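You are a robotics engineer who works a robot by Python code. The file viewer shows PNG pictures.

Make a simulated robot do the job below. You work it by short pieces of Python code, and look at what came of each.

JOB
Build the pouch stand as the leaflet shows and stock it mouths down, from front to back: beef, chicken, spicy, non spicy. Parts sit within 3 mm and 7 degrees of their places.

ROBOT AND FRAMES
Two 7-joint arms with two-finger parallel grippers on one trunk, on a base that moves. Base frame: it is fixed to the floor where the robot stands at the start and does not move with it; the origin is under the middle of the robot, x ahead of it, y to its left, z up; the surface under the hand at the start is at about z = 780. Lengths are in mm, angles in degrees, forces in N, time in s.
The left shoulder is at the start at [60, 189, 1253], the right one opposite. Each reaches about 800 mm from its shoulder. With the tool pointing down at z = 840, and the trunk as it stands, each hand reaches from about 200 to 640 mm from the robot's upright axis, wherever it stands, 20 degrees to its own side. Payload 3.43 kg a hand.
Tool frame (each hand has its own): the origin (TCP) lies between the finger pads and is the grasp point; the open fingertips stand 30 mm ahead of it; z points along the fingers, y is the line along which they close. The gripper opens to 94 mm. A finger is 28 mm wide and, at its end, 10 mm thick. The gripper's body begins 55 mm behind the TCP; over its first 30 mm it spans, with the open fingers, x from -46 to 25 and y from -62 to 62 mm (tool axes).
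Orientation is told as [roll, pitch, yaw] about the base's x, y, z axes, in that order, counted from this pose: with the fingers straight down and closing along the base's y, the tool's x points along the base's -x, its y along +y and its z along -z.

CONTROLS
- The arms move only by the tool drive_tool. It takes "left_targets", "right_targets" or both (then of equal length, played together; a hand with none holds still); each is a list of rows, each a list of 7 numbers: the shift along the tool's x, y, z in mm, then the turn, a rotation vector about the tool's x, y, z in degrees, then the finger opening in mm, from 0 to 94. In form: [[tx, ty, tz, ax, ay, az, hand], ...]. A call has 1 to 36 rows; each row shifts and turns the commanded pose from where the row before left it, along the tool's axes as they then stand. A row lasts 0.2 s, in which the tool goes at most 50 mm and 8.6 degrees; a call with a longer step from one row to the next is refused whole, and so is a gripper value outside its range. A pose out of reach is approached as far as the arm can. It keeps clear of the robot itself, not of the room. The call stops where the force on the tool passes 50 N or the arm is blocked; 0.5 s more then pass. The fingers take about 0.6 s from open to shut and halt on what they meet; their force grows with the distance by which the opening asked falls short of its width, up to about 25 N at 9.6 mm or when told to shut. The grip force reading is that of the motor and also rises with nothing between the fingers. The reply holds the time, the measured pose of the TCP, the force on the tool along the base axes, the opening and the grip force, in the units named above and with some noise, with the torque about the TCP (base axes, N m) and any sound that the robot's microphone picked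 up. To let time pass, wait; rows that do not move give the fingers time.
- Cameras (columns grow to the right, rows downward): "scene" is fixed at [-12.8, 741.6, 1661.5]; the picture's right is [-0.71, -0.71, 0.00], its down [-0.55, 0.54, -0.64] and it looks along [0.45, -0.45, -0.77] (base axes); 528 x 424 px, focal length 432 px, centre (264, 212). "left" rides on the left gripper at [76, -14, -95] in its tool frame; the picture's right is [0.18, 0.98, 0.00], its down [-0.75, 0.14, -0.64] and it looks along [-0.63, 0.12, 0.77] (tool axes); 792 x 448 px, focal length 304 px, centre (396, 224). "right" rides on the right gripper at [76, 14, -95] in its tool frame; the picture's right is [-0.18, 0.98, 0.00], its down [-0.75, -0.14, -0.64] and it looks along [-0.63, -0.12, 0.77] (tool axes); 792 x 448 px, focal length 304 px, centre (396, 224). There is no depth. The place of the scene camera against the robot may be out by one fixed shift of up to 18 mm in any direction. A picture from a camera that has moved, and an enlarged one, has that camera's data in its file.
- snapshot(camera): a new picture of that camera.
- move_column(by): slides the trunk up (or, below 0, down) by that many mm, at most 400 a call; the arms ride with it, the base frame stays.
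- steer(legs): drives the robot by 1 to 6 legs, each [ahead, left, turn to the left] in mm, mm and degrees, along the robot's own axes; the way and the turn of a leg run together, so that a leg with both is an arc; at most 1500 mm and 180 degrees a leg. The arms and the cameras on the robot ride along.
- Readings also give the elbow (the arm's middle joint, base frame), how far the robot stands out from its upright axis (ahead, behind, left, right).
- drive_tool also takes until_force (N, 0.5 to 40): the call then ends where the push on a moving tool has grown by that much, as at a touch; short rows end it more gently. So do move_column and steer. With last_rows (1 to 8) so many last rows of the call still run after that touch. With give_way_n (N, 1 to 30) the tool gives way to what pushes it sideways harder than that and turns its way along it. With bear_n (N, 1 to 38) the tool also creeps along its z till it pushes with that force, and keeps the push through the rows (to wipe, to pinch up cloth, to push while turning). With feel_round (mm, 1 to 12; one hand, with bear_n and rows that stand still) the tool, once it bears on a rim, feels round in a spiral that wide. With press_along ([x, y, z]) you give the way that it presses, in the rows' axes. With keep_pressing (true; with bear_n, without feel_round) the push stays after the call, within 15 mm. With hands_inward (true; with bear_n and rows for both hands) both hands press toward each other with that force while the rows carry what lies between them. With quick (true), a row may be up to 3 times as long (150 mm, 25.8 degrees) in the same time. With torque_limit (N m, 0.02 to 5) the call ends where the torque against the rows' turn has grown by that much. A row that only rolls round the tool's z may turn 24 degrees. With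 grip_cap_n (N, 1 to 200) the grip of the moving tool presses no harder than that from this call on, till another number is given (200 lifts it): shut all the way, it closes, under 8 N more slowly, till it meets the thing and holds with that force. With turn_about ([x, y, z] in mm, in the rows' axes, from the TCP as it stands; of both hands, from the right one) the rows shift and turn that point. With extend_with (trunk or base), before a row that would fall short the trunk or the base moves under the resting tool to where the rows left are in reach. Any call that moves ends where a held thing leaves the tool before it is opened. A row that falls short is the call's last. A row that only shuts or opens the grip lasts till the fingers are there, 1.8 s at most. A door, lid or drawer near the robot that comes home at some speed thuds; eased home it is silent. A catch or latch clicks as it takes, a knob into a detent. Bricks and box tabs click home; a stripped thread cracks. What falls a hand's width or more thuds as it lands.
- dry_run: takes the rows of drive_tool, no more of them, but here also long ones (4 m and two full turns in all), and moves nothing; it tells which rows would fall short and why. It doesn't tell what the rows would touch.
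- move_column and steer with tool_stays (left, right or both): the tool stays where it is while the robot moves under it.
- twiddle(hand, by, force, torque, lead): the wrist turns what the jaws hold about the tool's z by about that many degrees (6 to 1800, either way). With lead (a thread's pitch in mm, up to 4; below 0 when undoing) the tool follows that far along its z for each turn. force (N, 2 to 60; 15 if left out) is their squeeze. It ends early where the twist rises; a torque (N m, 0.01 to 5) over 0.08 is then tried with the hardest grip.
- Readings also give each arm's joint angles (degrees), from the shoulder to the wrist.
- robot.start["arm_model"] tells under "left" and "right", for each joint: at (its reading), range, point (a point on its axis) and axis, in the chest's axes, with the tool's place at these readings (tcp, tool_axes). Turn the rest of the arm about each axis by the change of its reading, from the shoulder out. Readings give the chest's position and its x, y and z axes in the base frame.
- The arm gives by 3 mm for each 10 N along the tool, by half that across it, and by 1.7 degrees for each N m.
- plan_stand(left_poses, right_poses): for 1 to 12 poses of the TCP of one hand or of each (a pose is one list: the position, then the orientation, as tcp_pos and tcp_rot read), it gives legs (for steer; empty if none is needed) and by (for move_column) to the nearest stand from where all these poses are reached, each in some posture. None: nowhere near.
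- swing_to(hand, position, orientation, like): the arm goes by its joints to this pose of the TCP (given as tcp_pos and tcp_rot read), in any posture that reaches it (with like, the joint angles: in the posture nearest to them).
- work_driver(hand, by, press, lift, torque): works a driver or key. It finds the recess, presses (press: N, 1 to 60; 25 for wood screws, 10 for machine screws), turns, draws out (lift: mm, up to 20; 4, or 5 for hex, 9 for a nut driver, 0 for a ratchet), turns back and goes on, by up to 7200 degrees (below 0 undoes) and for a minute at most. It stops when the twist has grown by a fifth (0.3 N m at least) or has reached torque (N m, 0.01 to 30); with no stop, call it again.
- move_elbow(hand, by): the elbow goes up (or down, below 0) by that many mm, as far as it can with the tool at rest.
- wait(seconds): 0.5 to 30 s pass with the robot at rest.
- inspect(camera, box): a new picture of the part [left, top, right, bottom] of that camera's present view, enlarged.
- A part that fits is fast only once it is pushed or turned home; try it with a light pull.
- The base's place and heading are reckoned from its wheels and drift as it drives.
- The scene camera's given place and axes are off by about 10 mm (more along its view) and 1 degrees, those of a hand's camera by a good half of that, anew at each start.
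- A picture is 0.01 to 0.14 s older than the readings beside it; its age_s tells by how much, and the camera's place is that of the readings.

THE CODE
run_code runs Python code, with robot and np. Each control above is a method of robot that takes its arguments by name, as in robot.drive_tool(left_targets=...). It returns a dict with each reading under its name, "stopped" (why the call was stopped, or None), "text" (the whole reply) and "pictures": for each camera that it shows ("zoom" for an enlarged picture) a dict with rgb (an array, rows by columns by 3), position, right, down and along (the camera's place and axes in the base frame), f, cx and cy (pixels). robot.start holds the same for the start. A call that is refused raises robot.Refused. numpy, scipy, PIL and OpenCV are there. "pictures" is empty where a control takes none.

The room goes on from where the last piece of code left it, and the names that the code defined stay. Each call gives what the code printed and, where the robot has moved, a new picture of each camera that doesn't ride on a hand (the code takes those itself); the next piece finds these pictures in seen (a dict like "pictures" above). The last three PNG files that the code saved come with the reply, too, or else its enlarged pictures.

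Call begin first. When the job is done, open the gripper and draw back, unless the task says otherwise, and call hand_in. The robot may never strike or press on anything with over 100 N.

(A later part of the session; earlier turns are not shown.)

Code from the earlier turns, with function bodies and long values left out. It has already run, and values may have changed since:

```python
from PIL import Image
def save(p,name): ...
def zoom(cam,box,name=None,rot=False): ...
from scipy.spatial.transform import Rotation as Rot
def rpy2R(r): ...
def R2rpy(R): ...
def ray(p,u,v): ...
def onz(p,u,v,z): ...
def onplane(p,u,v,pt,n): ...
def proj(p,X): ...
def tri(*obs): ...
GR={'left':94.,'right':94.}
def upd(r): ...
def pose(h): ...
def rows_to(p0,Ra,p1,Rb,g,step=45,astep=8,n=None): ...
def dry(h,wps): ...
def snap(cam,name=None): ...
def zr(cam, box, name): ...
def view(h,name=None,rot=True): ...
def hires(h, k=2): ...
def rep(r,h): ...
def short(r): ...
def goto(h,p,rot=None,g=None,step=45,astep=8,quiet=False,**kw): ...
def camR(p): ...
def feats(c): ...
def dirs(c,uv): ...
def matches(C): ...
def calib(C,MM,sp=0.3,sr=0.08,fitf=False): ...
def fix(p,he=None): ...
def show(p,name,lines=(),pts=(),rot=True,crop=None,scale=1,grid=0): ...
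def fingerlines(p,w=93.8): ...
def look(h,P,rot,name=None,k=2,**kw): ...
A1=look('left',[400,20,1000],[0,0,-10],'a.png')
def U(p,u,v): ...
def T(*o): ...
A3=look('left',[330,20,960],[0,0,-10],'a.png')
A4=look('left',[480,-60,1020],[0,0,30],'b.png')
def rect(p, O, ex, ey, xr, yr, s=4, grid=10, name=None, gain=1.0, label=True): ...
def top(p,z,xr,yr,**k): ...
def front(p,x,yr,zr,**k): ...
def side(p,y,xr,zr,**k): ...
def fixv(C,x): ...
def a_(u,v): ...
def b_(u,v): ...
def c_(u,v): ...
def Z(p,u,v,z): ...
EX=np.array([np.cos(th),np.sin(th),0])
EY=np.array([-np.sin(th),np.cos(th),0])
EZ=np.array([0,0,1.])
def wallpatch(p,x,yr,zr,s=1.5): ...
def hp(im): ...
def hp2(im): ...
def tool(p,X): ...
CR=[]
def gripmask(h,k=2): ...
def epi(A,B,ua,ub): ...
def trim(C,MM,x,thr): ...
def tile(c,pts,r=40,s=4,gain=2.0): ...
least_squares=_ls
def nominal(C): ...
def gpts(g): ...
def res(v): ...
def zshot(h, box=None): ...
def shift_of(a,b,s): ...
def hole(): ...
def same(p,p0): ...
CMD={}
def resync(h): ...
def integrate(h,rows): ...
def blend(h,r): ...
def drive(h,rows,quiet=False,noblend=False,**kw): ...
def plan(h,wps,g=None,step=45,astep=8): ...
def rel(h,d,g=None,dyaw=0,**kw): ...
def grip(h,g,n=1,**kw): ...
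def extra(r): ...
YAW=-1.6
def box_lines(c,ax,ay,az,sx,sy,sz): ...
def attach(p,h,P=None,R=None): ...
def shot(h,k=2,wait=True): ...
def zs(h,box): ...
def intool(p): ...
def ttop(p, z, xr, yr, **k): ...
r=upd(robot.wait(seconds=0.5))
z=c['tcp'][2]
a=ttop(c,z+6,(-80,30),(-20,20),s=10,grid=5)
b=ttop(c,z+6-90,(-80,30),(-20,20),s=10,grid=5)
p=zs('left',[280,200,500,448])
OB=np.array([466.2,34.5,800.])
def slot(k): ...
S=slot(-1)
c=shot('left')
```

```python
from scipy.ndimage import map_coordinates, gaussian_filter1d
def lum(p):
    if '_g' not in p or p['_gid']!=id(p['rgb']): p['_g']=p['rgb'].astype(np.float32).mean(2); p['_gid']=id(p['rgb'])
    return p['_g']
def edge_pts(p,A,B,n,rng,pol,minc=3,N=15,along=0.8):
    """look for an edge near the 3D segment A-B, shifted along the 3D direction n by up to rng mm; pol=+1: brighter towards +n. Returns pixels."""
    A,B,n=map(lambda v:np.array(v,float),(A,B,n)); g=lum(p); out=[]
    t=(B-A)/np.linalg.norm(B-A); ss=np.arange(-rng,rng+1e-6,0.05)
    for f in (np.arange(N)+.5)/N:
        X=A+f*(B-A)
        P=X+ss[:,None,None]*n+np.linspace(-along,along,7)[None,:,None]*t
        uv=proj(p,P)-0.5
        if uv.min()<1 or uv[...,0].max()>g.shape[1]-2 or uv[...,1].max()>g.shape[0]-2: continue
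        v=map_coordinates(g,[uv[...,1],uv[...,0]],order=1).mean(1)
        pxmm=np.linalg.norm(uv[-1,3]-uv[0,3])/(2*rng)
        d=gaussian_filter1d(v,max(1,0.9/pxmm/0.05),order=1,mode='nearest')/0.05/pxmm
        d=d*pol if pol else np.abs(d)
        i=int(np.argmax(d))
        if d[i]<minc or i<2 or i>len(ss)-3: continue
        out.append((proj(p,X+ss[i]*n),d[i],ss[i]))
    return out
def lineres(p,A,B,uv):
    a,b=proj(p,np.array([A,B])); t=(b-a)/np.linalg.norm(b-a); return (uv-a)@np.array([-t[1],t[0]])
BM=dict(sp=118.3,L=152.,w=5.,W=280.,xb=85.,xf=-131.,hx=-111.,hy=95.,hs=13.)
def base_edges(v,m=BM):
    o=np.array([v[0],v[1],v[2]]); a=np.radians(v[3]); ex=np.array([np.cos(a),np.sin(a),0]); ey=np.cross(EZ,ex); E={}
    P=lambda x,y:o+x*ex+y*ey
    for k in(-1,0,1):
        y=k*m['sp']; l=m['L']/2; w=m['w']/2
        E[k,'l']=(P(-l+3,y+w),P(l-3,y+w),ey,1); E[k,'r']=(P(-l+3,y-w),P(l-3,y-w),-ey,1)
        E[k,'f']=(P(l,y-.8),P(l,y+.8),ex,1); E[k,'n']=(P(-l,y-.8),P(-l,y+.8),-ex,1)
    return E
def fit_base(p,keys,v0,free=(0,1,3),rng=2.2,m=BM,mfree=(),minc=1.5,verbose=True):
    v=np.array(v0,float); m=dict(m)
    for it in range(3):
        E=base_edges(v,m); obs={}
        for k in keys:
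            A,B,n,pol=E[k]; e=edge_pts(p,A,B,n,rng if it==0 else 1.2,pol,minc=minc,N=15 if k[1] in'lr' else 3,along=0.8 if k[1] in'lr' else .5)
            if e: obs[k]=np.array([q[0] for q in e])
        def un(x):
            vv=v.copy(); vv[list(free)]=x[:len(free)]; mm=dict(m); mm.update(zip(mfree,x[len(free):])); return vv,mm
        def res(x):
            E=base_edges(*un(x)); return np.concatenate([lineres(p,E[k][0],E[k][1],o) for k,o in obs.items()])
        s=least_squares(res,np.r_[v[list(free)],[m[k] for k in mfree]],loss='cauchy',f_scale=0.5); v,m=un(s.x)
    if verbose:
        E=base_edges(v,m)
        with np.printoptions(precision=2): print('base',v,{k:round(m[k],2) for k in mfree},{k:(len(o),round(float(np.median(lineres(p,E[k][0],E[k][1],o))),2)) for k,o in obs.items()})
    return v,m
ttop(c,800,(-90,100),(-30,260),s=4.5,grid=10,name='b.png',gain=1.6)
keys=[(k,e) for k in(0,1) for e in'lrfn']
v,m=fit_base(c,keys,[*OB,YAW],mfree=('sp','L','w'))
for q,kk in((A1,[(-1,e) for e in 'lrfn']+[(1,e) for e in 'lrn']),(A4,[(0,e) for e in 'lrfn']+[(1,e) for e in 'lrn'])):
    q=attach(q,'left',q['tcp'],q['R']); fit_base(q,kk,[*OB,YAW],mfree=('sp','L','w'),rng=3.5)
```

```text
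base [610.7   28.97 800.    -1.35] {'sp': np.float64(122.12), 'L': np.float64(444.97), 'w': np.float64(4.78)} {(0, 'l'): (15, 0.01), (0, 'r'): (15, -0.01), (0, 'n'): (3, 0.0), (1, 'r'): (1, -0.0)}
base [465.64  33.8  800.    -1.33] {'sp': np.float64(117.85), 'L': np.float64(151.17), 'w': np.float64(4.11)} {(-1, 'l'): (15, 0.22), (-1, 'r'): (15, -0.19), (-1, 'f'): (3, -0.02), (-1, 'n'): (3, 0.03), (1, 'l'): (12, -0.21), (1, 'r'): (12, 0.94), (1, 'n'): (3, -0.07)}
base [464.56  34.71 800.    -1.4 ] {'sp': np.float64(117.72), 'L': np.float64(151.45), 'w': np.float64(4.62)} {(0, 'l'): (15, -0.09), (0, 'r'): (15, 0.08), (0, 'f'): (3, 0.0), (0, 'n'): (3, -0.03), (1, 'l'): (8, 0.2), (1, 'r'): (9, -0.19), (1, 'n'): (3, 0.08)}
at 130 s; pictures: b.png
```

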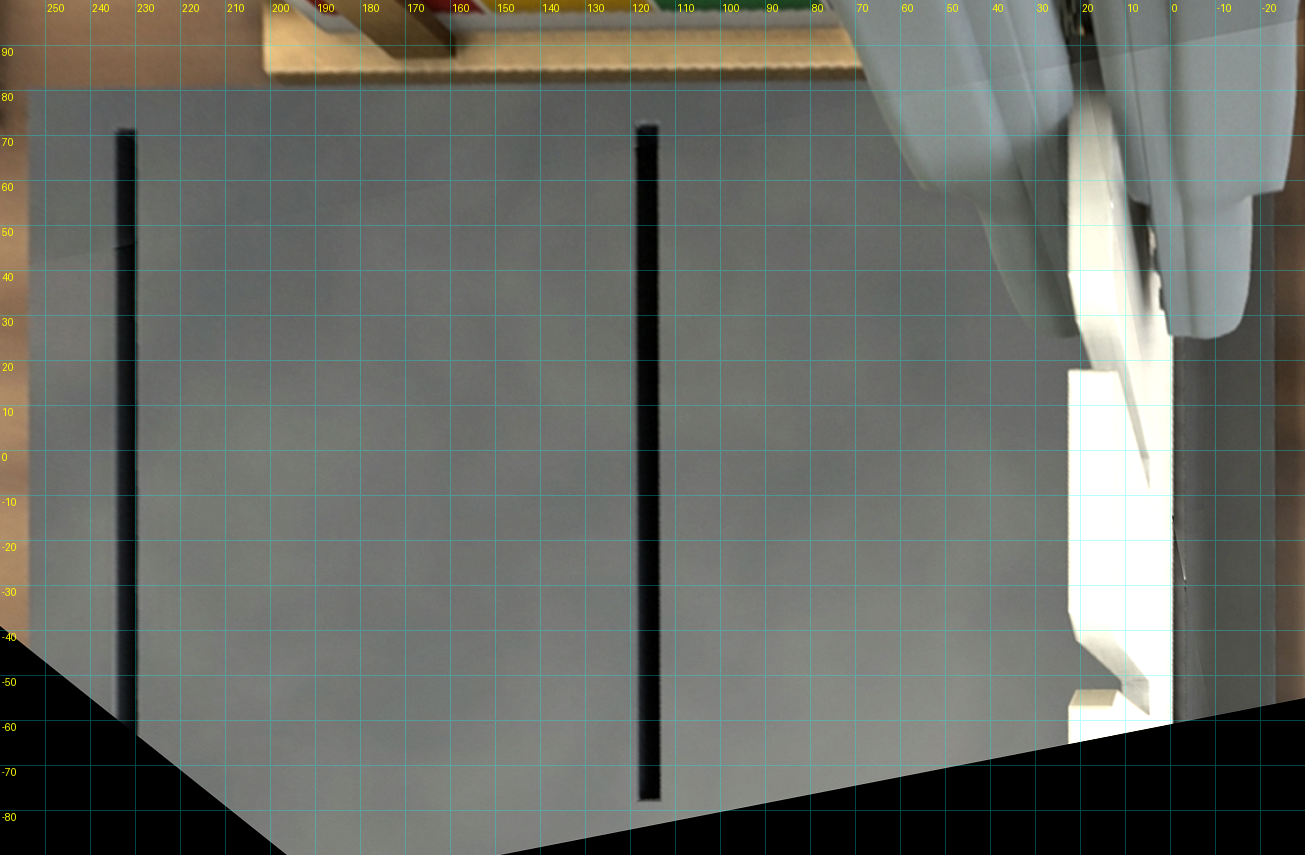

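```python
BM=dict(sp=118.,L=151.6,w=4.8,W=280.,xb=85.,xf=-131.,hx=-111.,hy=95.,hs=13.)
def frame(v):
    v=np.r_[v,0,0][:6]; R=Rot.from_euler('xyz',[v[4],v[5],v[3]],degrees=True).as_matrix(); return np.array(v[:3]),R
def base_edges(v,m=BM):
    o,R=frame(v); ex,ey=R[:,0],R[:,1]; E={}
    P=lambda x,y:o+x*ex+y*ey
    for k in(-1,0,1):
        y=k*m['sp']; l=m['L']/2; w=m['w']/2
        E[k,'l']=(P(-l+3,y+w),P(l-3,y+w),ey,1); E[k,'r']=(P(-l+3,y-w),P(l-3,y-w),-ey,1)
        E[k,'f']=(P(l,y-.8),P(l,y+.8),ex,1); E[k,'n']=(P(-l,y-.8),P(-l,y+.8),-ex,1)
    W=m['W']/2
    E['o','l']=(P(-80,W),P(80,W),ey,0); E['o','r']=(P(-80,-W),P(20,-W),-ey,0)
    E['b','l']=(P(m['xb'],-W+5),P(m['xb'],W-5),ex,0); E['b','r']=(P(m['xf'],-W+5),P(m['xf'],W-5),-ex,0)
    for k,nm in((1,'L'),(-1,'R')):
        x,y,h=m['hx'],k*m['hy'],m['hs']/2
        E[nm,'l']=(P(x-4,y+h),P(x+4,y+h),ey,1);E[nm,'r']=(P(x-4,y-h),P(x+4,y-h),-ey,1)
        E[nm,'f']=(P(x+h,y-4),P(x+h,y+4),ex,1);E[nm,'n']=(P(x-h,y-4),P(x-h,y+4),-ex,1)
    return E
def fit_base(p,keys,v0,free=(0,1,2,3,4,5),rng=3,m=BM,mfree=(),minc=1.5,verbose=True,name=None):
    v=np.r_[v0,0,0][:6].astype(float); v0=v.copy(); m=dict(m)
    for it in range(4):
        E=base_edges(v,m); obs={}
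        for k in keys:
            A,B,n,pol=E[k]; long=np.linalg.norm(A-B)>20
            e=edge_pts(p,A,B,n,rng if it<2 else 1.0,pol,minc=minc,N=15 if long else 4,along=0.8 if long else .4)
            if e: obs[k]=np.array([q[0] for q in e])
        def un(x):
            vv=v.copy(); vv[list(free)]=x[:len(free)]; mm=dict(m); mm.update(zip(mfree,x[len(free):])); return vv,mm
        def res(x):
            vv,mm=un(x); E=base_edges(vv,mm); return np.concatenate([lineres(p,E[k][0],E[k][1],o) for k,o in obs.items()]+[vv[4:]*1.5,(vv[:3]-v0[:3])*0.02,[(mm[k]-m[k])*0.02 for k in mfree]])
        s=least_squares(res,np.r_[v[list(free)],[m[k] for k in mfree]],loss='cauchy',f_scale=1.0 if it<1 else 0.4); v,m=un(s.x)
    E=base_edges(v,m)
    if verbose:
        with np.printoptions(precision=2): print('base',v,{k:round(float(m[k]),2) for k in mfree},' '.join(f"{k[0]}{k[1]}:{len(o)}/{np.median(lineres(p,E[k][0],E[k][1],o)):.1f}" for k,o in obs.items()))
    if name: show(p,name,[np.array(E[k][:2]) for k in keys])
    return v,m
keys=[(k,e) for k in(0,1) for e in'lrfn']+[('o','l'),('o','r')]
v,m=fit_base(c,keys,[465.5,34,797.6,YAW],mfree=('L','w','W'))
ALL=list(base_edges(v).keys())
for q in (A1,A3,A4,CR[1],CR[5],CR[8]):
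    q=attach(q,q['hand'],q['tcp'],q['R']); fit_base(q,ALL,[465.5,34,799,YAW],mfree=('L','w','W','xb','xf','hx','hy','hs'),rng=3.5)
```

```text
base [464.    33.5  798.39  -1.42  -0.43  -0.  ] {'L': 151.5, 'w': 4.73, 'W': 280.7} 0l:15/-0.2 0r:15/0.1 0f:4/-0.1 0n:4/-0.1 1l:13/0.2 1r:14/-0.2 1f:4/0.1 ol:10/0.0 or:11/0.0
base [466.07  33.97 799.    -1.31  -0.05  -0.11] {'L': 151.57, 'w': 4.81, 'W': 281.06, 'xb': 88.77, 'xf': -131.0, 'hx': -110.24, 'hy': 95.36, 'hs': 13.04} -1l:15/1.4 -1r:15/-0.1 -1f:4/-0.1 -1n:4/-0.1 0l:15/-0.5 0r:7/1.5 0f:4/0.1 0n:4/-1.3 1l:12/0.1 1r:11/-0.1 1n:4/0.2 ol:7/0.1 or:11/0.0 bl:12/0.0 Ll:4/0.0 Lr:4/0.8 Lf:4/0.0 Ln:4/-0.0 Rl:4/0.2 Rr:4/0.0 Rf:4/-0.1
base [466.62  32.9  800.29  -1.45  -0.01  -0.23] {'L': 150.79, 'w': 4.2, 'W': 280.31, 'xb': 84.99, 'xf': -129.8, 'hx': -109.85, 'hy': 95.23, 'hs': 12.79} -1l:15/0.1 -1r:15/-0.1 -1f:4/0.0 0l:15/-0.7 0r:4/-1.6 0f:4/-0.0 0n:4/-0.4 1l:5/0.1 1r:5/0.9 1n:4/0.3 ol:4/0.0 or:12/0.0 bl:10/-0.0 br:15/0.0 Ll:4/0.0 Lr:4/0.9 Lf:4/0.0 Ln:4/0.1 Rl:4/-0.1 Rr:4/0.4 Rf:4/-0.2 Rn:4/0.2
base [464.64  34.86 799.7   -1.38  -0.15   0.04] {'L': 151.68, 'w': 4.8, 'W': 281.18, 'xb': 85.32, 'xf': -130.36, 'hx': -110.32, 'hy': 95.27, 'hs': 12.95} -1l:11/-0.2 -1r:10/0.1 -1f:4/0.1 0l:15/0.1 0r:15/-0.1 0f:4/-0.1 0n:4/-0.1 1l:8/0.1 1r:8/-0.3 1f:3/-0.0 1n:4/0.1 ol:7/0.0 or:4/0.0 bl:13/0.0 br:6/0.7 Ll:4/-0.0 Lr:4/0.1 Lf:4/-0.0 Ln:4/0.0
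base [465.79  34.91 797.17  -1.23   0.2   -0.06] {'L': 151.52, 'w': 5.25, 'W': 281.13, 'xb': 85.21, 'xf': -131.0, 'hx': -111.0, 'hy': 95.0, 'hs': 13.0} -1l:15/-0.0 -1r:15/-0.0 -1f:4/0.2 0l:15/-0.1 0r:15/0.3 0f:4/-0.2 1l:15/0.2 1r:15/-0.5 1f:4/-0.0 ol:10/-0.0 or:14/-0.0 bl:10/0.0
base [463.67  34.09 800.34  -1.35  -1.06   0.21] {'L': 151.04, 'w': 3.48, 'W': 280.66, 'xb': 85.2, 'xf': -131.0, 'hx': -111.0, 'hy': 95.0, 'hs': 13.0} -1l:14/0.0 -1r:14/-0.1 -1f:4/-1.3 0l:15/-0.1 0r:15/-0.1 0f:4/0.0 0n:4/-0.5 1l:15/-0.2 1r:10/1.3 1f:4/1.1 1n:4/0.4 ol:7/0.4 or:12/0.1 bl:8/-0.0
base [465.19  34.05 797.61  -1.31  -0.25  -0.01] {'L': 151.64, 'w': 4.3, 'W': 279.92, 'xb': 87.92, 'xf': -131.0, 'hx': -109.97, 'hy': 95.2, 'hs': 12.99} -1l:13/0.3 -1r:12/-0.1 -1n:4/0.0 0l:15/-0.4 0r:5/-1.5 0f:4/-0.6 0n:4/-0.6 1l:8/-0.0 1r:6/1.3 1f:4/0.3 1n:4/0.6 ol:6/-0.2 or:15/0.0 bl:14/-0.0 Ll:4/0.2 Lr:4/1.3 Lf:4/0.3 Ln:4/-0.0 Rl:4/0.1 Rr:4/0.3 Rf:4/-0.4 Rn:4/0.0
at 130 s; pictures: none, as the robot has not moved
```

```python
BM.update(L=151.6,w=4.8,W=280.9,xb=85.2,xf=-130.2,hx=-110.1,hy=95.2,hs=13.)
VB=np.array([464.,33.5,798.4,-1.42,0,0])
def comb_err(k,keys,off,verbose=True):
    global VB
    c=shot('left'); v,m=fit_base(c,keys,VB[:4],verbose=verbose); VB=v
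    o,R=frame(v); tgt=o+k*118*R[:,1]
    bot=c['tcp']+c['R']@np.array(off[:3]); d=tgt-bot
    dy=v[3]-(R2rpy(c['R'])[2]+off[3])
    with np.printoptions(precision=2): print('err',d,'dyaw %.2f'%dy,'cmd',c['tcp'],R2rpy(c['R']))
    return d,dy,c
OFF=[-0.25,0.35,84,0]
keysR=[(k,e) for k in(0,1) for e in'lrfn']+[('o','l'),('o','r')]
d,dy,c=comb_err(-1,keysR,OFF)
rel('left',[d[0],d[1],d[2]+4],dyaw=dy,step=8)
d,dy,c=comb_err(-1,keysR,OFF)
ttop(c,VB[2]+1,(-70,30),(-30,20),s=10,grid=5,name='b.png',gain=1.3);
```

```text
base [464.09  33.54 798.28  -1.4   -0.42  -0.  ] {} 0l:15/-0.1 0r:15/-0.0 0f:4/-0.1 0n:4/0.0 1l:13/0.2 1r:14/-0.3 1f:4/0.1 ol:10/0.1 or:11/0.0
err [ -2.05  -1.22 -21.77] dyaw 0.20 cmd [462.94 -83.64 904.92] [ 0.07 -0.03 -1.6 ]
left t 131.6 pos [461.3, -85.4, 886.9] rot [0.5, 0.0, -1.2] F [-0.2, -0.2, -1.1] T [-0.01, -0.01, 0.02] w 7.5 gf 24.4 J [-34, 68, 16, 63, -1, 34, 34] 
base [464.2   33.8  798.02  -1.64  -0.52  -0.06] {} 0l:15/-0.1 0r:15/0.0 0f:4/-0.6 0n:4/0.1 1l:12/0.2 1r:12/-0.3 1f:4/0.0 ol:8/0.1 or:11/0.0
err [-0.37  0.27 -4.05] dyaw -0.23 cmd [460.89 -84.86 887.14] [ 0.07 -0.03 -1.4 ]
at 132 s; pictures: scene, b.png
```

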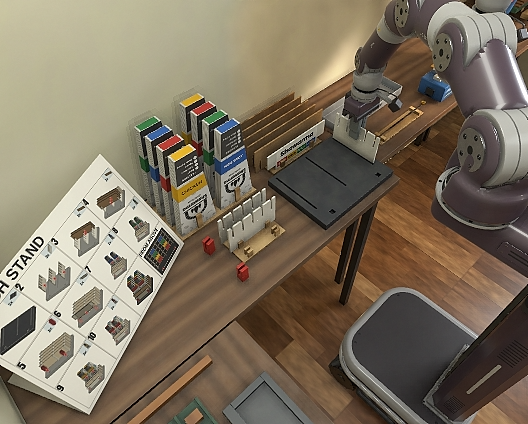

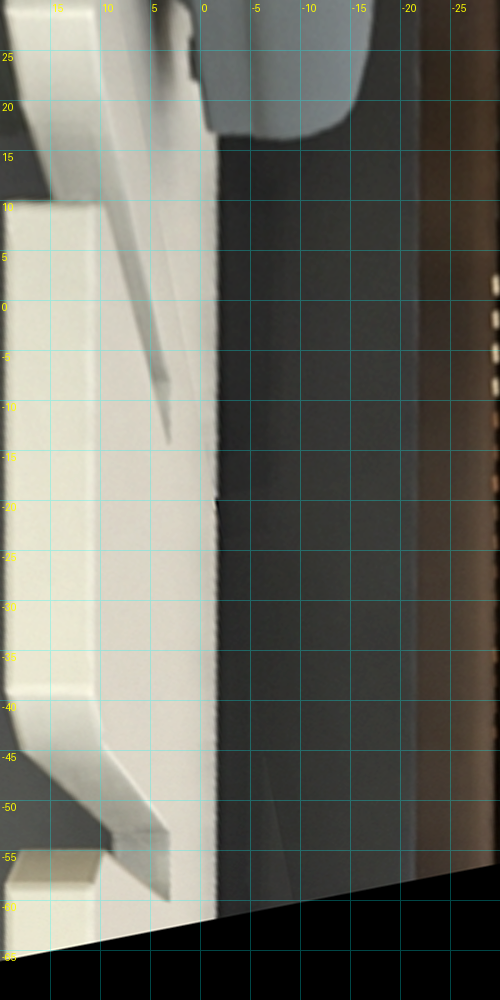

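```python
z0=CMD['left']['p'][2]+d[2]
rel('left',[d[0],d[1],-1],dyaw=dy*0.5,quiet=True)
r=rel('left',[0,0,-16],step=1.5,until_force=4)
print('sunk',z0-r['left_tcp_pos'][2])
r=upd(robot.wait(seconds=0.5)); rep(r,'left')
```

```text
(resync)
left t 135.2 pos [462.4, -84.6, 874.1] rot [0.2, 0.0, -1.3] F [-0.6, 0.7, 0.8] T [0.02, 0.06, -0.01] w 7.5 gf 25.1 J [-34, 70, 16, 62, 0, 32, 33] STOP stopped in row 11 (left hand): the force on the tool changed by as much as was asked; the commanded pose now lies on the row's line, as far along as the tool got stopped in row 11 (left hand): the force on the tool changed by as much as was asked; the commanded pose now lies on the row's line, as far along as the tool got
sunk 8.990895078995777
left t 135.7 pos [462.4, -84.6, 874.1] rot [0.2, 0.0, -1.3] F [-0.14, 0.07, 0.11] T [-0.04, 0.06, -0.02] w 7.5 gf 24.9 J [-34, 70, 16, 62, 0, 32, 33]
at 136 s; pictures: scene
```

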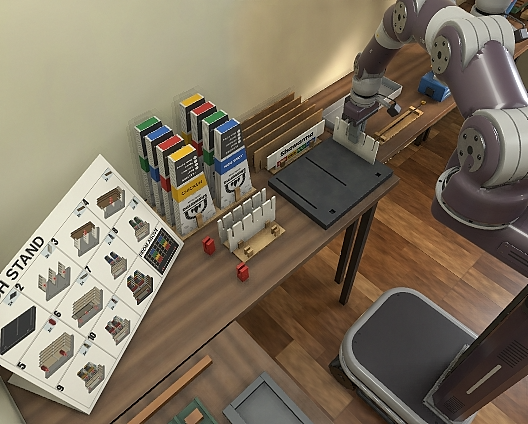

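```python
def rep(r,h):
    ex=[l for l in extra(r) if not l.startswith('stopped')]
    print(h,'t',r.get('t'),'pos',r.get(h+'_tcp_pos'),'rot',r.get(h+'_tcp_rot'),'F',r.get(h+'_mean force',r.get(h+'_ft_force')),'T',r.get(h+'_torque'),'w',r.get(h+'_gripper_width'),'gf',r.get(h+'_gripper_force'),'J',[round(j) for j in r.get(h+'_joint angles',[])],'STOP '+str(r['stopped'])[:90] if r.get('stopped') else '',*ex)
for i in range(3):
    r=drive('left',[[0,0,1.5,0,0,0,0],[0,0,0,0,0,0,0],[0,0,0,0,0,0,0],[0,0,0,0,0,0,0]],noblend=True)
    if r['left_ft_force'][2]>12: break
c=shot('left'); v,m=fit_base(c,keysR,VB[:4]); print(c['tcp'])
a=ttop(c,c['tcp'][2]+6,(-80,30),(-20,20),s=8,grid=5,name='b.png')
```

```text
left t 136.6 pos [462.5, -84.7, 874.1] rot [0.2, 0.0, -1.3] F [-0.02, 0.61, 2.39] T [0.01, 0.04, -0.05] w 7.5 gf 25.1 J [-34, 70, 16, 62, 0, 33, 34] 
left t 137.5 pos [462.6, -85.1, 874.0] rot [0.2, 0.0, -1.3] F [-1.37, 0.73, 7.27] T [0.03, 0.08, -0.01] w 7.5 gf 24.8 J [-34, 70, 16, 61, 0, 33, 33] 
left t 138.4 pos [462.6, -85.0, 874.0] rot [0.2, 0.0, -1.3] F [-0.4, 0.05, 9.68] T [0.03, 0.13, -0.08] w 7.5 gf 24.6 J [-34, 70, 16, 61, 0, 33, 33] 
base [466.08  34.67 794.99  -1.49  -0.05  -0.03] {} 0l:15/-0.2 0r:15/0.0 0f:4/-0.5 0n:4/0.1 1l:10/0.2 1r:11/-0.4 1f:4/0.0 ol:6/0.1 or:12/0.0
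[462.4 -84.6 869.6]
at 139 s; pictures: scene, b.png
```

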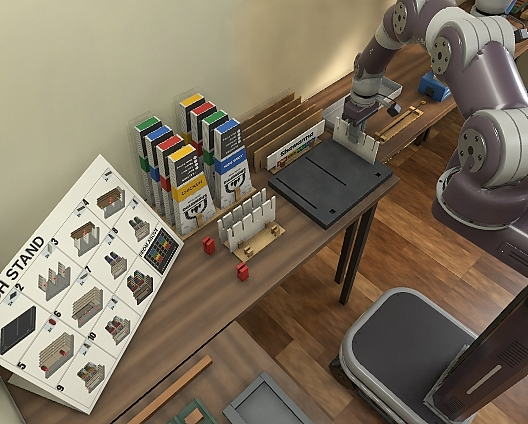

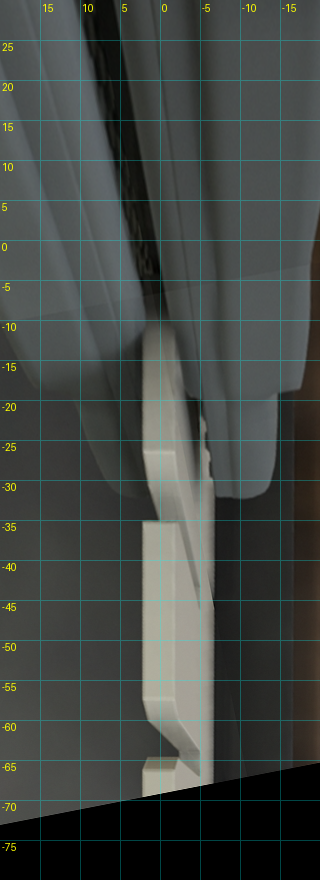

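```python
rel('left',[0,0,4],quiet=True)
grip('left',24); rel('left',[0,0,50],step=12); rel('left',[-40,60,30])
c=shot('left'); show(c,'a.png',scale=0.7)
```

```text
left t 140.1 pos [462.1, -84.4, 874.3] rot [0.2, 0.0, -1.3] F [0.02, 0.06, 0.12] T [0.03, 0.02, 0.0] w 23.5 gf 0.1 J [-34, 70, 16, 62, 0, 32, 34] 
left t 141.7 pos [462.0, -84.8, 923.1] rot [0.2, -0.1, -1.3] F [0.6, 0.1, 0.2] T [0.0, 0.01, -0.01] w 23.5 gf 0.0 J [-34, 62, 16, 67, 0, 35, 34] 
left t 143.3 pos [421.4, -24.7, 954.4] rot [0.2, 0.0, -1.3] F [0.3, -0.2, 0.2] T [-0.01, 0.0, -0.03] w 23.5 gf 0.0 J [-31, 46, 24, 86, 0, 24, 30]
at 144 s; pictures: scene, a.png
```

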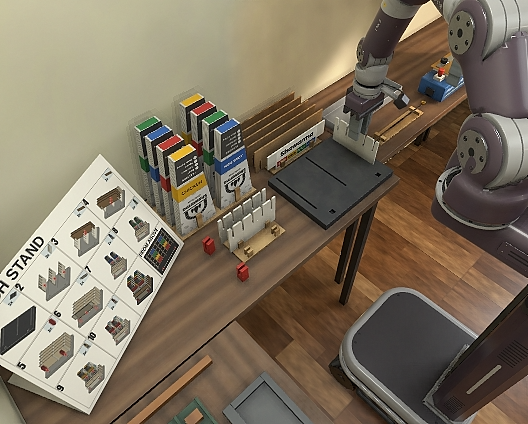

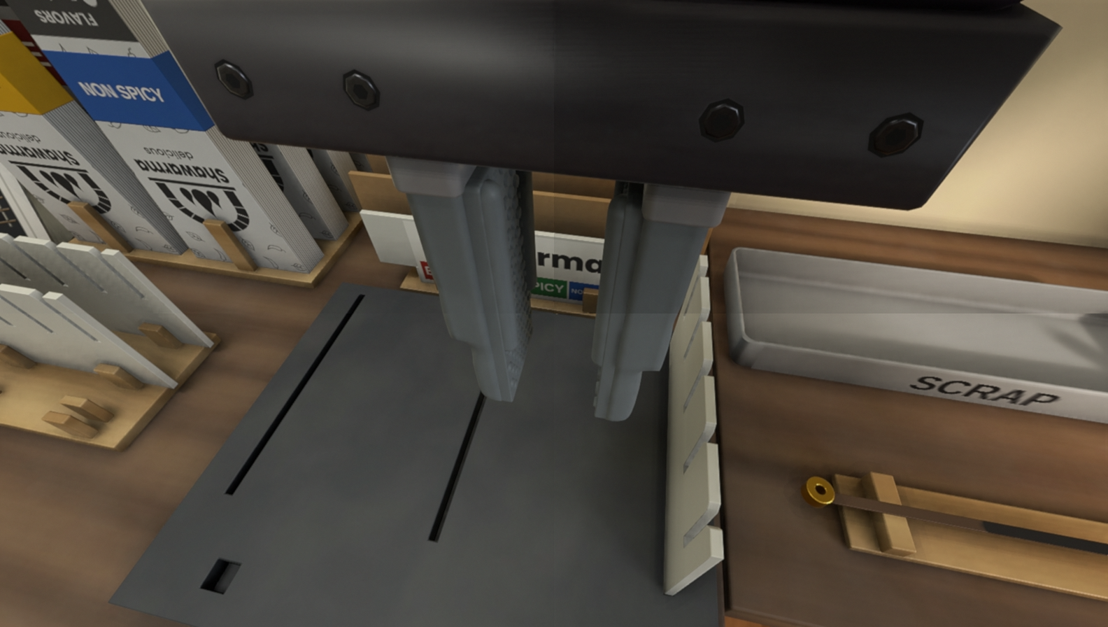

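```python
def fit_edges(p,edges,v0,free,rng=3,minc=1.5,prior=None,verbose=True,name=None,label='fit',**showkw):
    """edges: list of (A,B,n,pol) in the part's own frame; v=[x,y,z,yaw,roll,pitch]"""
    v=np.r_[v0,0,0][:6].astype(float); v0=v.copy(); free=list(free)
    w=np.array([.02,.02,.02,.02,1.5,1.5]) if prior is None else np.array(prior)
    def world(v):
        o,R=frame(v); return [(o+R@np.array(A,float),o+R@np.array(B,float),R@np.array(n,float),pol) for A,B,n,pol in edges]
    for it in range(4):
        obs={}
        for k,(A,B,n,pol) in enumerate(world(v)):
            L=np.linalg.norm(A-B); e=edge_pts(p,A,B,n,rng if it<2 else 1.0,pol,minc=minc,N=int(np.clip(L/4,3,15)),along=0.8 if L>10 else .4)
            if e: obs[k]=np.array([q[0] for q in e])
        def un(x): vv=v.copy(); vv[free]=x; return vv
        def res(x):
            vv=un(x); E=world(vv); return np.concatenate([lineres(p,E[k][0],E[k][1],o) for k,o in obs.items()]+[(vv-v0)*w])
        v=un(least_squares(res,v[free],loss='cauchy',f_scale=1.0 if it<1 else 0.4).x)
    E=world(v)
    if verbose:
        with np.printoptions(precision=2): print(label,v,' '.join(f"{k}:{len(o)}/{np.median(lineres(p,E[k][0],E[k][1],o)):.1f}" for k,o in obs.items()))
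    if name: show(p,name,[np.array(e[:2]) for e in E],**showkw)
    return v
# comb top face, x along the comb (away from the camera), y to the left
TEETH=[(-75,-66),(-58,-35),(-27,-4),(4,27),(35,58),(66,75)]
COMBTOP=[]
for a,b in TEETH[1:]:
    COMBTOP+=[((a+1,2,0),(b-1,2,0),(0,1,0),-1),((b,-1,0),(b,1,0),(1,0,0),0)]
def pregrasp_comb(P):
    goto('left',[430,200,1000],[0,0,45],g=24,quiet=True)
    goto('left',[P[0],P[1],990],[0,0,88.6],g=24,quiet=True)
    goto('left',[P[0],P[1],925],[0,0,88.6],g=24)
    c=shot('left'); v=fit_edges(c,COMBTOP,[P[0],P[1],876,88.6],(0,1,2,3),rng=2.5); print(c['tcp'],R2rpy(c['R']))
    ttop(c,v[2],(-75,85),(-25,25),s=6,grid=5,name='b.png'); return v,c
v,c=pregrasp_comb([454.1,323.3])
```

```text
left t 148.8 pos [452.8, 322.1, 924.6] rot [-0.1, 0.2, 88.6] F [1.0, 1.1, 0.1] T [0.01, -0.01, -0.03] w 23.5 gf 0.2 J [19, 49, 27, 83, 0, 21, 70] 
fit [454.41 323.17 876.49  88.69   0.     0.  ] 0:5/-0.0 1:3/-0.0 2:2/1.3 3:3/0.4 4:4/-0.0 5:3/-0.2 6:5/-0.0 7:3/-0.1 8:3/-0.0 9:3/0.8
[453.8 323.  924.9] [-0.   0.  88.6]
at 149 s; pictures: scene, b.png
```

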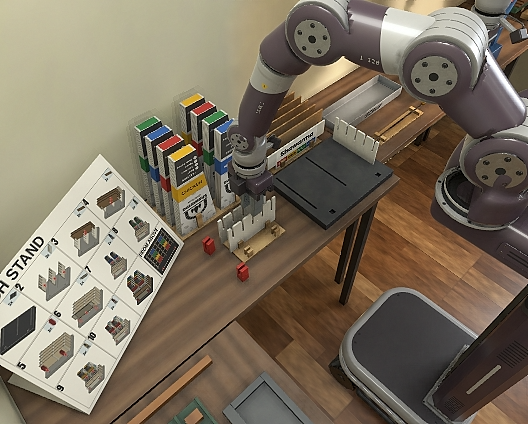

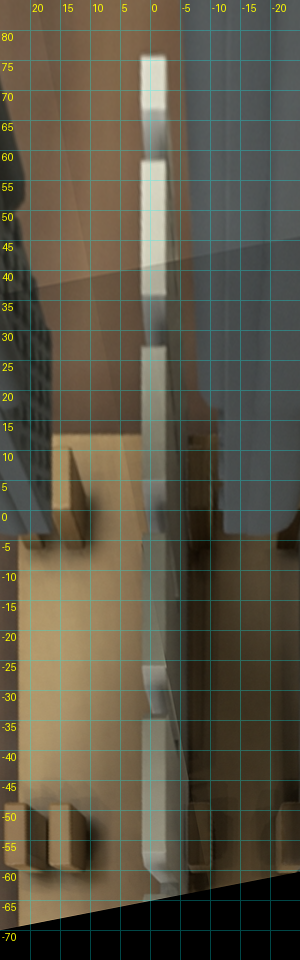

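```python
def take_comb(v):
    goto('left',[v[0],v[1]+0.3,915],[0,0,v[3]],quiet=True,noblend=True)
    r=rel('left',[0,0,v[2]-6-CMD['left']['p'][2]],step=15,until_force=6)
    assert not r['stopped']
    grip('left',0); rel('left',[0,0,8],step=4,quiet=True); rel('left',[0,0,32],step=8); r=rel('left',[0,0,75],step=20)
    assert 6<r['left_gripper_width']<9
def held_comb(name='b.png'):
    c=shot('left'); z=c['tcp'][2]
    a=ttop(c,z+6,(-75,0),(-15,15),s=12,grid=5); b=ttop(c,z+6-90,(-75,0),(-15,15),s=12,grid=5)
    Image.fromarray(np.hstack([a,b])).save(name)
take_comb(v)
goto('left',[440,150,985],[0,0,20],quiet=True)
S=np.array([464.5,34,0]); goto('left',[S[0],S[1],985],[0,0,-1.45],quiet=True)
held_comb()
goto('left',[S[0],S[1],905],[0,0,-1.45],step=20)
c=shot('left'); show(c,'a.png',scale=0.7);
```

```text
left t 152.1 pos [453.6, 323.5, 871.1] rot [-0.2, 0.1, 88.6] F [-0.8, 0.0, -0.7] T [0.01, 0.0, 0.0] w 23.5 gf 0.0 J [19, 58, 27, 77, 0, 18, 69] 
left t 152.7 pos [453.6, 323.6, 869.0] rot [-0.1, 0.1, 88.6] F [0.15, -0.13, -0.01] T [0.03, 0.01, 0.0] w 7.7 gf 25.2 J [19, 58, 27, 76, 0, 18, 69] 
left t 154.7 pos [453.9, 323.9, 910.5] rot [-0.1, 0.1, 88.6] F [-1.5, -0.2, -0.5] T [-0.03, -0.03, 0.0] w 7.7 gf 24.7 J [19, 51, 27, 81, 0, 20, 69] 
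left t 156.0 pos [453.6, 323.6, 985.5] rot [-0.1, 0.1, 88.6] F [-1.2, -0.2, -0.9] T [0.01, 0.03, -0.01] w 7.7 gf 25.1 J [19, 40, 25, 88, 0, 27, 70] 
left t 161.5 pos [465.7, 34.1, 904.0] rot [0.3, -0.1, -1.3] F [-0.8, 0.6, -1.9] T [-0.03, 0.01, 0.01] w 7.7 gf 25.1 J [-21, 54, 26, 76, 0, 24, 20]
at 162 s; pictures: scene, b.png, a.png
```

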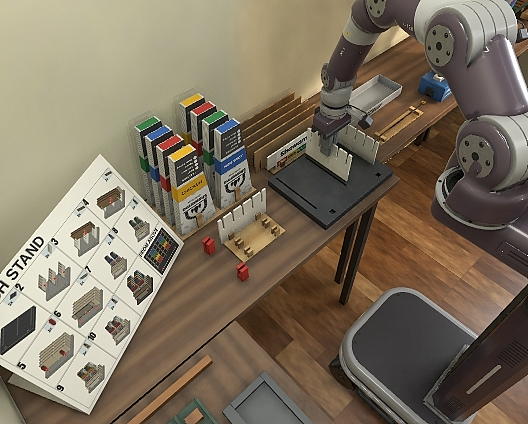

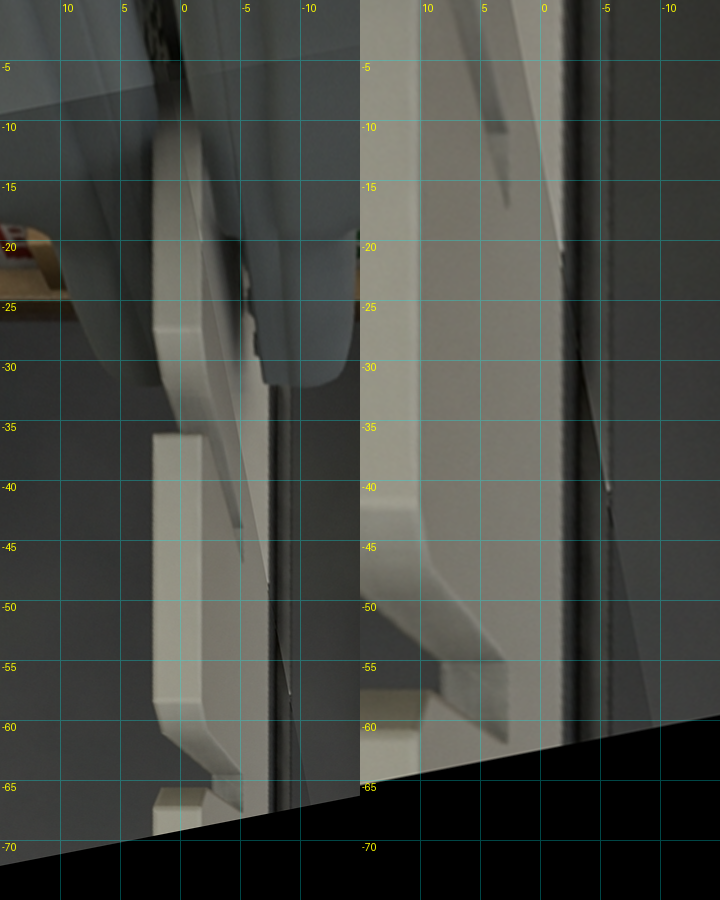

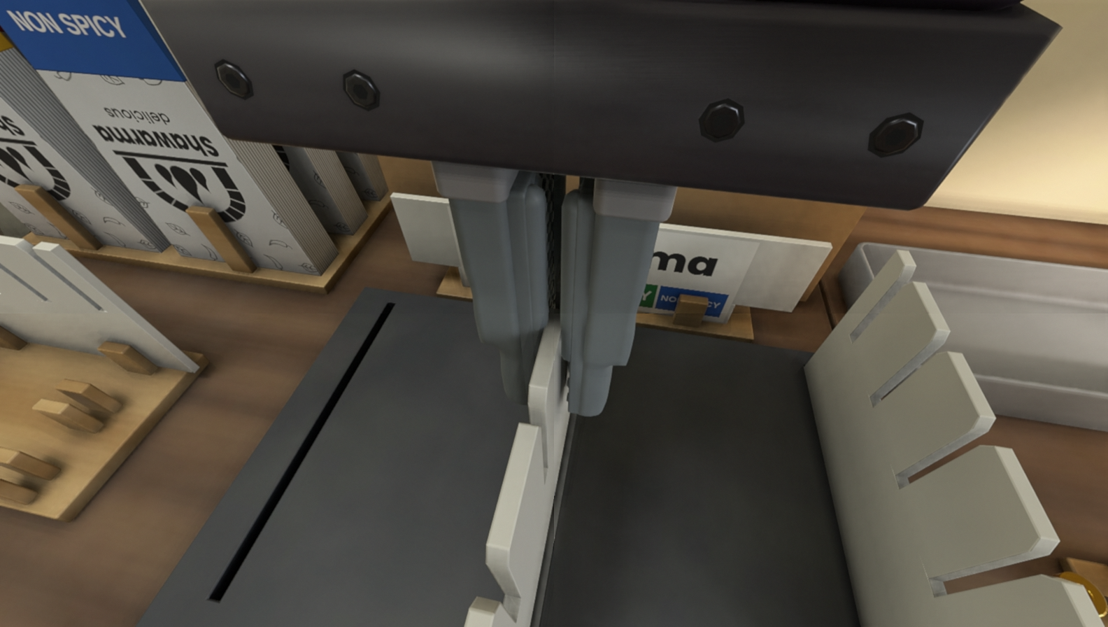

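```python
_be=base_edges
def base_edges(v,m=BM):
    E=_be(v,m); o,R=frame(v); ex,ey=R[:,0],R[:,1]; P=lambda x,y:o+x*ex+y*ey
    for k in(-1,0):
        y=k*118+m['w']/2; E['c%d'%k,'l']=(P(-55,y),P(70,y),ey,-1)
    return E
OFF=[0.7,0.25,84,0]
keysM=[(1,e) for e in'lrfn']+[('o','l'),('b','l'),('c-1','l')]
VB=np.array([464.5,34,798.5,-1.45,0,0])
d,dy,c=comb_err(0,keysM,OFF)
rel('left',[d[0],d[1],d[2]+4],dyaw=dy*0.7,step=8)
d,dy,c=comb_err(0,keysM,OFF)
ttop(c,VB[2]+1,(-70,30),(-20,20),s=8,grid=5,name='b.png',gain=1.3);
```

```text
base [465.14  32.7  799.92  -1.48  -0.13   0.07] {} 1l:15/0.0 1r:15/0.0 1f:4/0.1 1n:4/-1.5 ol:12/0.1 bl:7/0.1 c-1l:13/-0.0
err [  1.13  -1.65 -20.93] dyaw -0.05 cmd [464.68  34.02 904.85] [ 0.05 -0.01 -1.43]
left t 163.4 pos [467.0, 32.6, 887.5] rot [0.3, -0.1, -1.3] F [-0.3, 0.6, -0.6] T [-0.02, 0.02, -0.02] w 7.7 gf 25.4 J [-21, 57, 26, 74, 0, 23, 20] 
base [465.35  33.2  799.47  -1.52  -0.1    0.05] {} 1l:15/0.0 1r:15/0.0 1f:4/0.1 1n:4/-0.2 ol:11/0.3 bl:6/0.2 c-1l:13/0.0
err [ 0.21  0.5  -4.45] dyaw -0.06 cmd [465.81  32.37 887.92] [ 0.05 -0.01 -1.46]
at 164 s; pictures: scene, b.png
```

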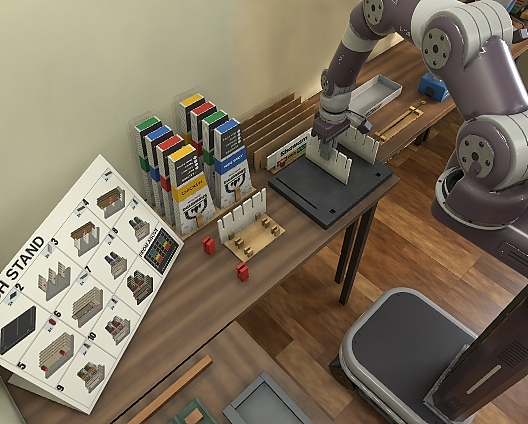

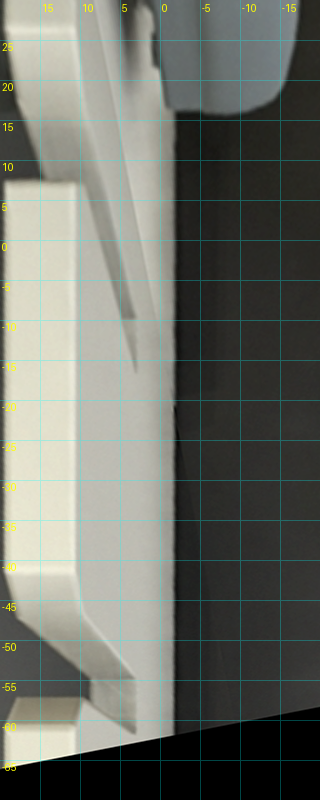

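```python
rel('left',[d[0],d[1],-2],quiet=True)
d,dy,c=comb_err(0,keysM,OFF)
def lower(h,d,depth,f=4):
    z0=CMD[h]['p'][2]+d[2]
    r=rel(h,[d[0]*0.7,d[1]*0.7,-0.8],quiet=True)
    r=rel(h,[0,0,z0-depth-CMD[h]['p'][2]],step=1.5,until_force=f)
    print('sunk %.1f'%(z0-r[h+'_tcp_pos'][2])); return z0-r[h+'_tcp_pos'][2]
s=lower('left',d,13)
```

```text
base [465.37  33.62 799.42  -1.53  -0.1    0.06] {} 1l:15/-0.0 1r:15/-0.0 1f:4/0.1 1n:4/-0.1 ol:10/0.2 bl:6/0.0 c-1l:13/0.0
err [ 0.02  0.42 -2.5 ] dyaw -0.07 cmd [466.02  32.87 885.92] [ 0.05 -0.01 -1.46]
(resync)
left t 168.0 pos [467.3, 34.2, 874.0] rot [0.3, 0.0, -1.3] F [-0.2, 0.8, -0.1] T [0.0, 0.02, 0.02] w 7.7 gf 24.6 J [-21, 60, 26, 72, 0, 22, 20] STOP stopped in row 10 (left hand): the force on the tool changed by as much as was asked; the 
sunk 9.4
at 168 s; pictures: scene, 448_zoom.png, 449_zoom.png, 450_zoom.png
```

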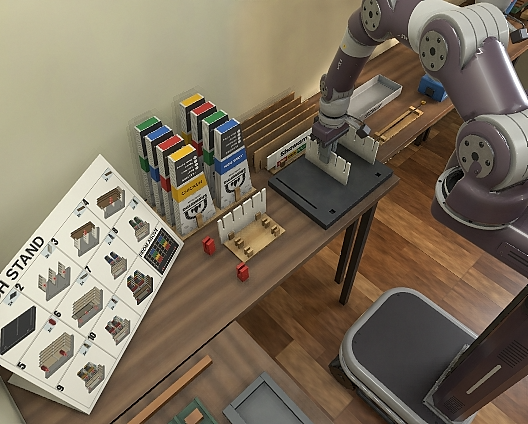

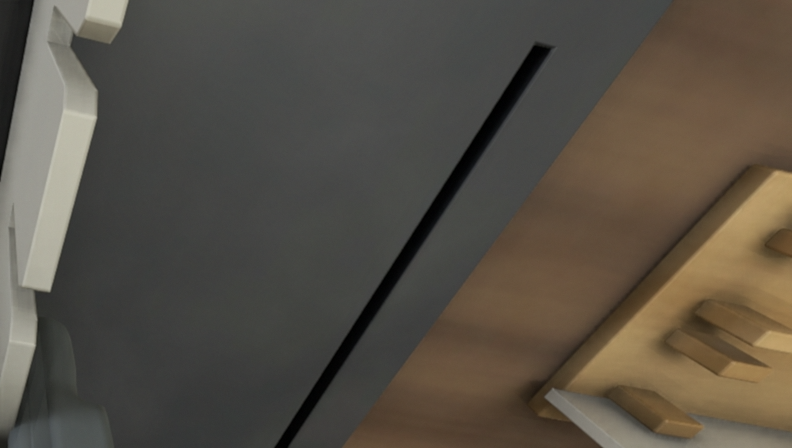

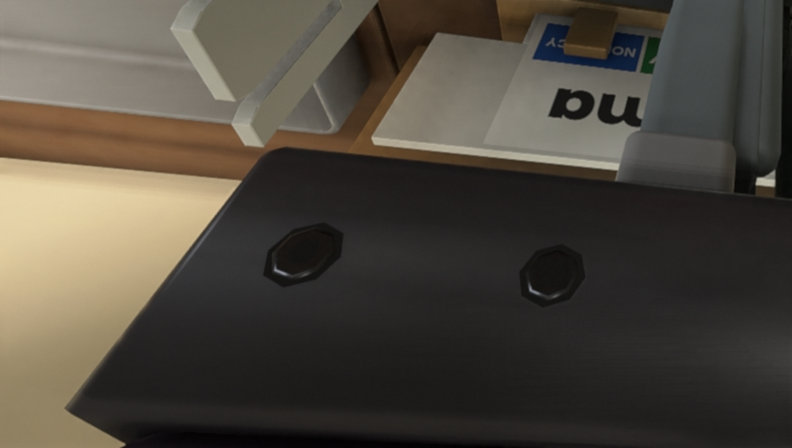

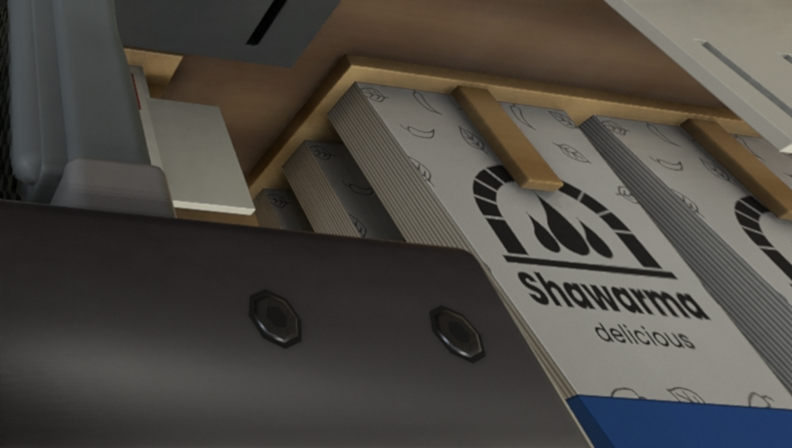

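```python
def press(h,f=8,n=4):
    tot=0
    for i in range(n):
        r=drive(h,[[0,0,1.5,0,0,0,GR[h]]]+[[0,0,0,0,0,0,GR[h]]]*3,noblend=True,quiet=True); tot+=1.5
        F=r.get(h+'_mean force',r[h+'_ft_force'])
        if F[2]>f: break
    rep(r,h); drive(h,[[0,0,-(tot-0.5),0,0,0,GR[h]]],noblend=True,quiet=True)
def blank(): Image.new('RGB',(8,8)).save('n.png')
press('left'); grip('left',24); rel('left',[0,0,50],step=12,quiet=True); rel('left',[0,0,60],quiet=True)
v,c=pregrasp_comb([489.3,322.3]); show(c,'a.png',scale=0.6);
```

```text
left t 170.6 pos [467.5, 34.4, 873.8] rot [0.2, 0.0, -1.3] F [-0.56, -0.26, 10.21] T [0.01, 0.13, 0.02] w 7.7 gf 25.1 J [-21, 60, 26, 72, 0, 23, 20] 
left t 171.7 pos [466.6, 33.8, 873.3] rot [0.1, 0.1, -1.3] F [0.33, -0.33, 0.77] T [0.01, -0.01, -0.02] w 23.5 gf 0.0 J [-21, 60, 26, 72, 0, 22, 20] 
left t 178.8 pos [489.3, 324.5, 925.0] rot [-0.1, 0.2, 88.4] F [0.5, -0.6, 0.5] T [0.01, -0.03, 0.01] w 23.5 gf 0.2 J [18, 53, 24, 74, 0, 28, 70] 
fit [489.29 320.34 876.97  88.93   0.     0.  ] 0:5/0.0 1:3/4.6 3:3/0.1 4:4/0.0 5:3/-0.3 6:5/0.0 7:3/-0.0 8:3/0.0 9:3/0.9
[489.3 322.9 925. ] [-0.   0.1 88.6]
at 179 s; pictures: scene, b.png, a.png
```

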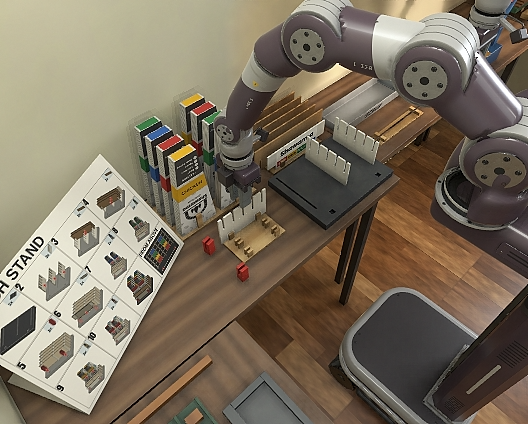

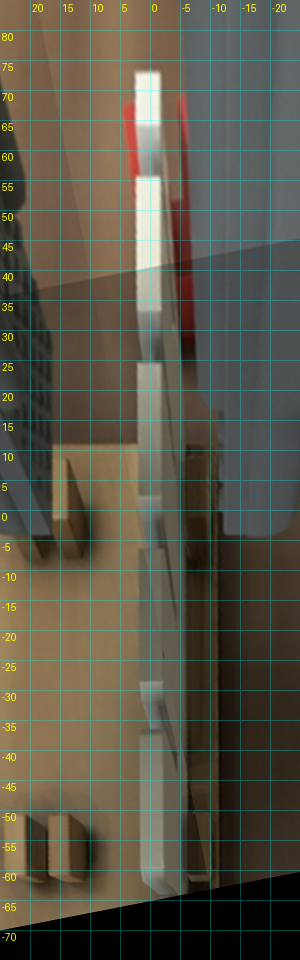

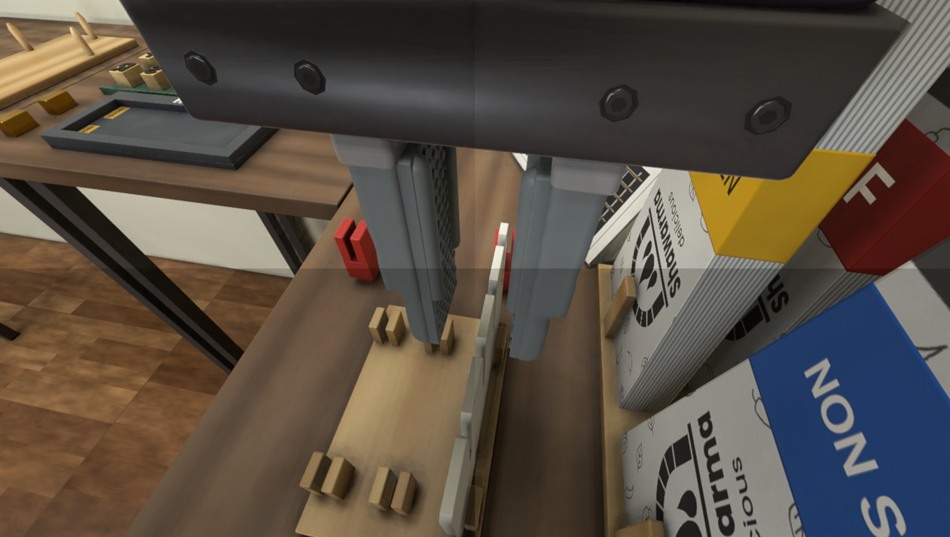

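```python
v[1]+=0.4
take_comb(v)
goto('left',[440,220,985],[0,0,40],quiet=True)
S=np.array([468,151.5,0]); goto('left',[S[0],S[1],985],[0,0,-1.45],quiet=True)
held_comb()
goto('left',[S[0],S[1],905],[0,0,-1.45],step=20)
c=shot('left'); show(c,'a.png',scale=0.7);
```

```text
left t 183.0 pos [489.2, 321.0, 871.2] rot [0.0, 0.2, 88.9] F [0.8, 0.1, -0.3] T [0.02, 0.04, -0.04] w 23.5 gf 0.0 J [17, 62, 25, 68, 0, 25, 71] 
left t 183.6 pos [488.9, 320.8, 871.1] rot [0.1, 0.2, 88.9] F [-0.12, -0.16, 0.23] T [0.0, 0.01, 0.01] w 7.2 gf 24.7 J [17, 62, 25, 68, 0, 25, 71] 
left t 185.6 pos [489.4, 321.5, 910.2] rot [0.1, 0.2, 88.9] F [-0.3, -0.4, -1.3] T [-0.02, -0.03, 0.03] w 7.2 gf 25.2 J [17, 55, 25, 73, 0, 27, 71] 
left t 186.9 pos [489.5, 320.9, 987.0] rot [0.1, 0.2, 88.9] F [-0.2, 0.4, 0.0] T [0.02, 0.0, 0.03] w 7.2 gf 25.0 J [17, 44, 24, 79, 0, 33, 71] 
left t 192.3 pos [469.0, 149.7, 905.1] rot [-0.1, -0.2, -1.5] F [0.0, 0.3, -0.3] T [0.03, 0.0, -0.03] w 7.2 gf 25.4 J [-5, 50, 31, 80, 1, 20, 3]
at 193 s; pictures: scene, b.png, a.png
```

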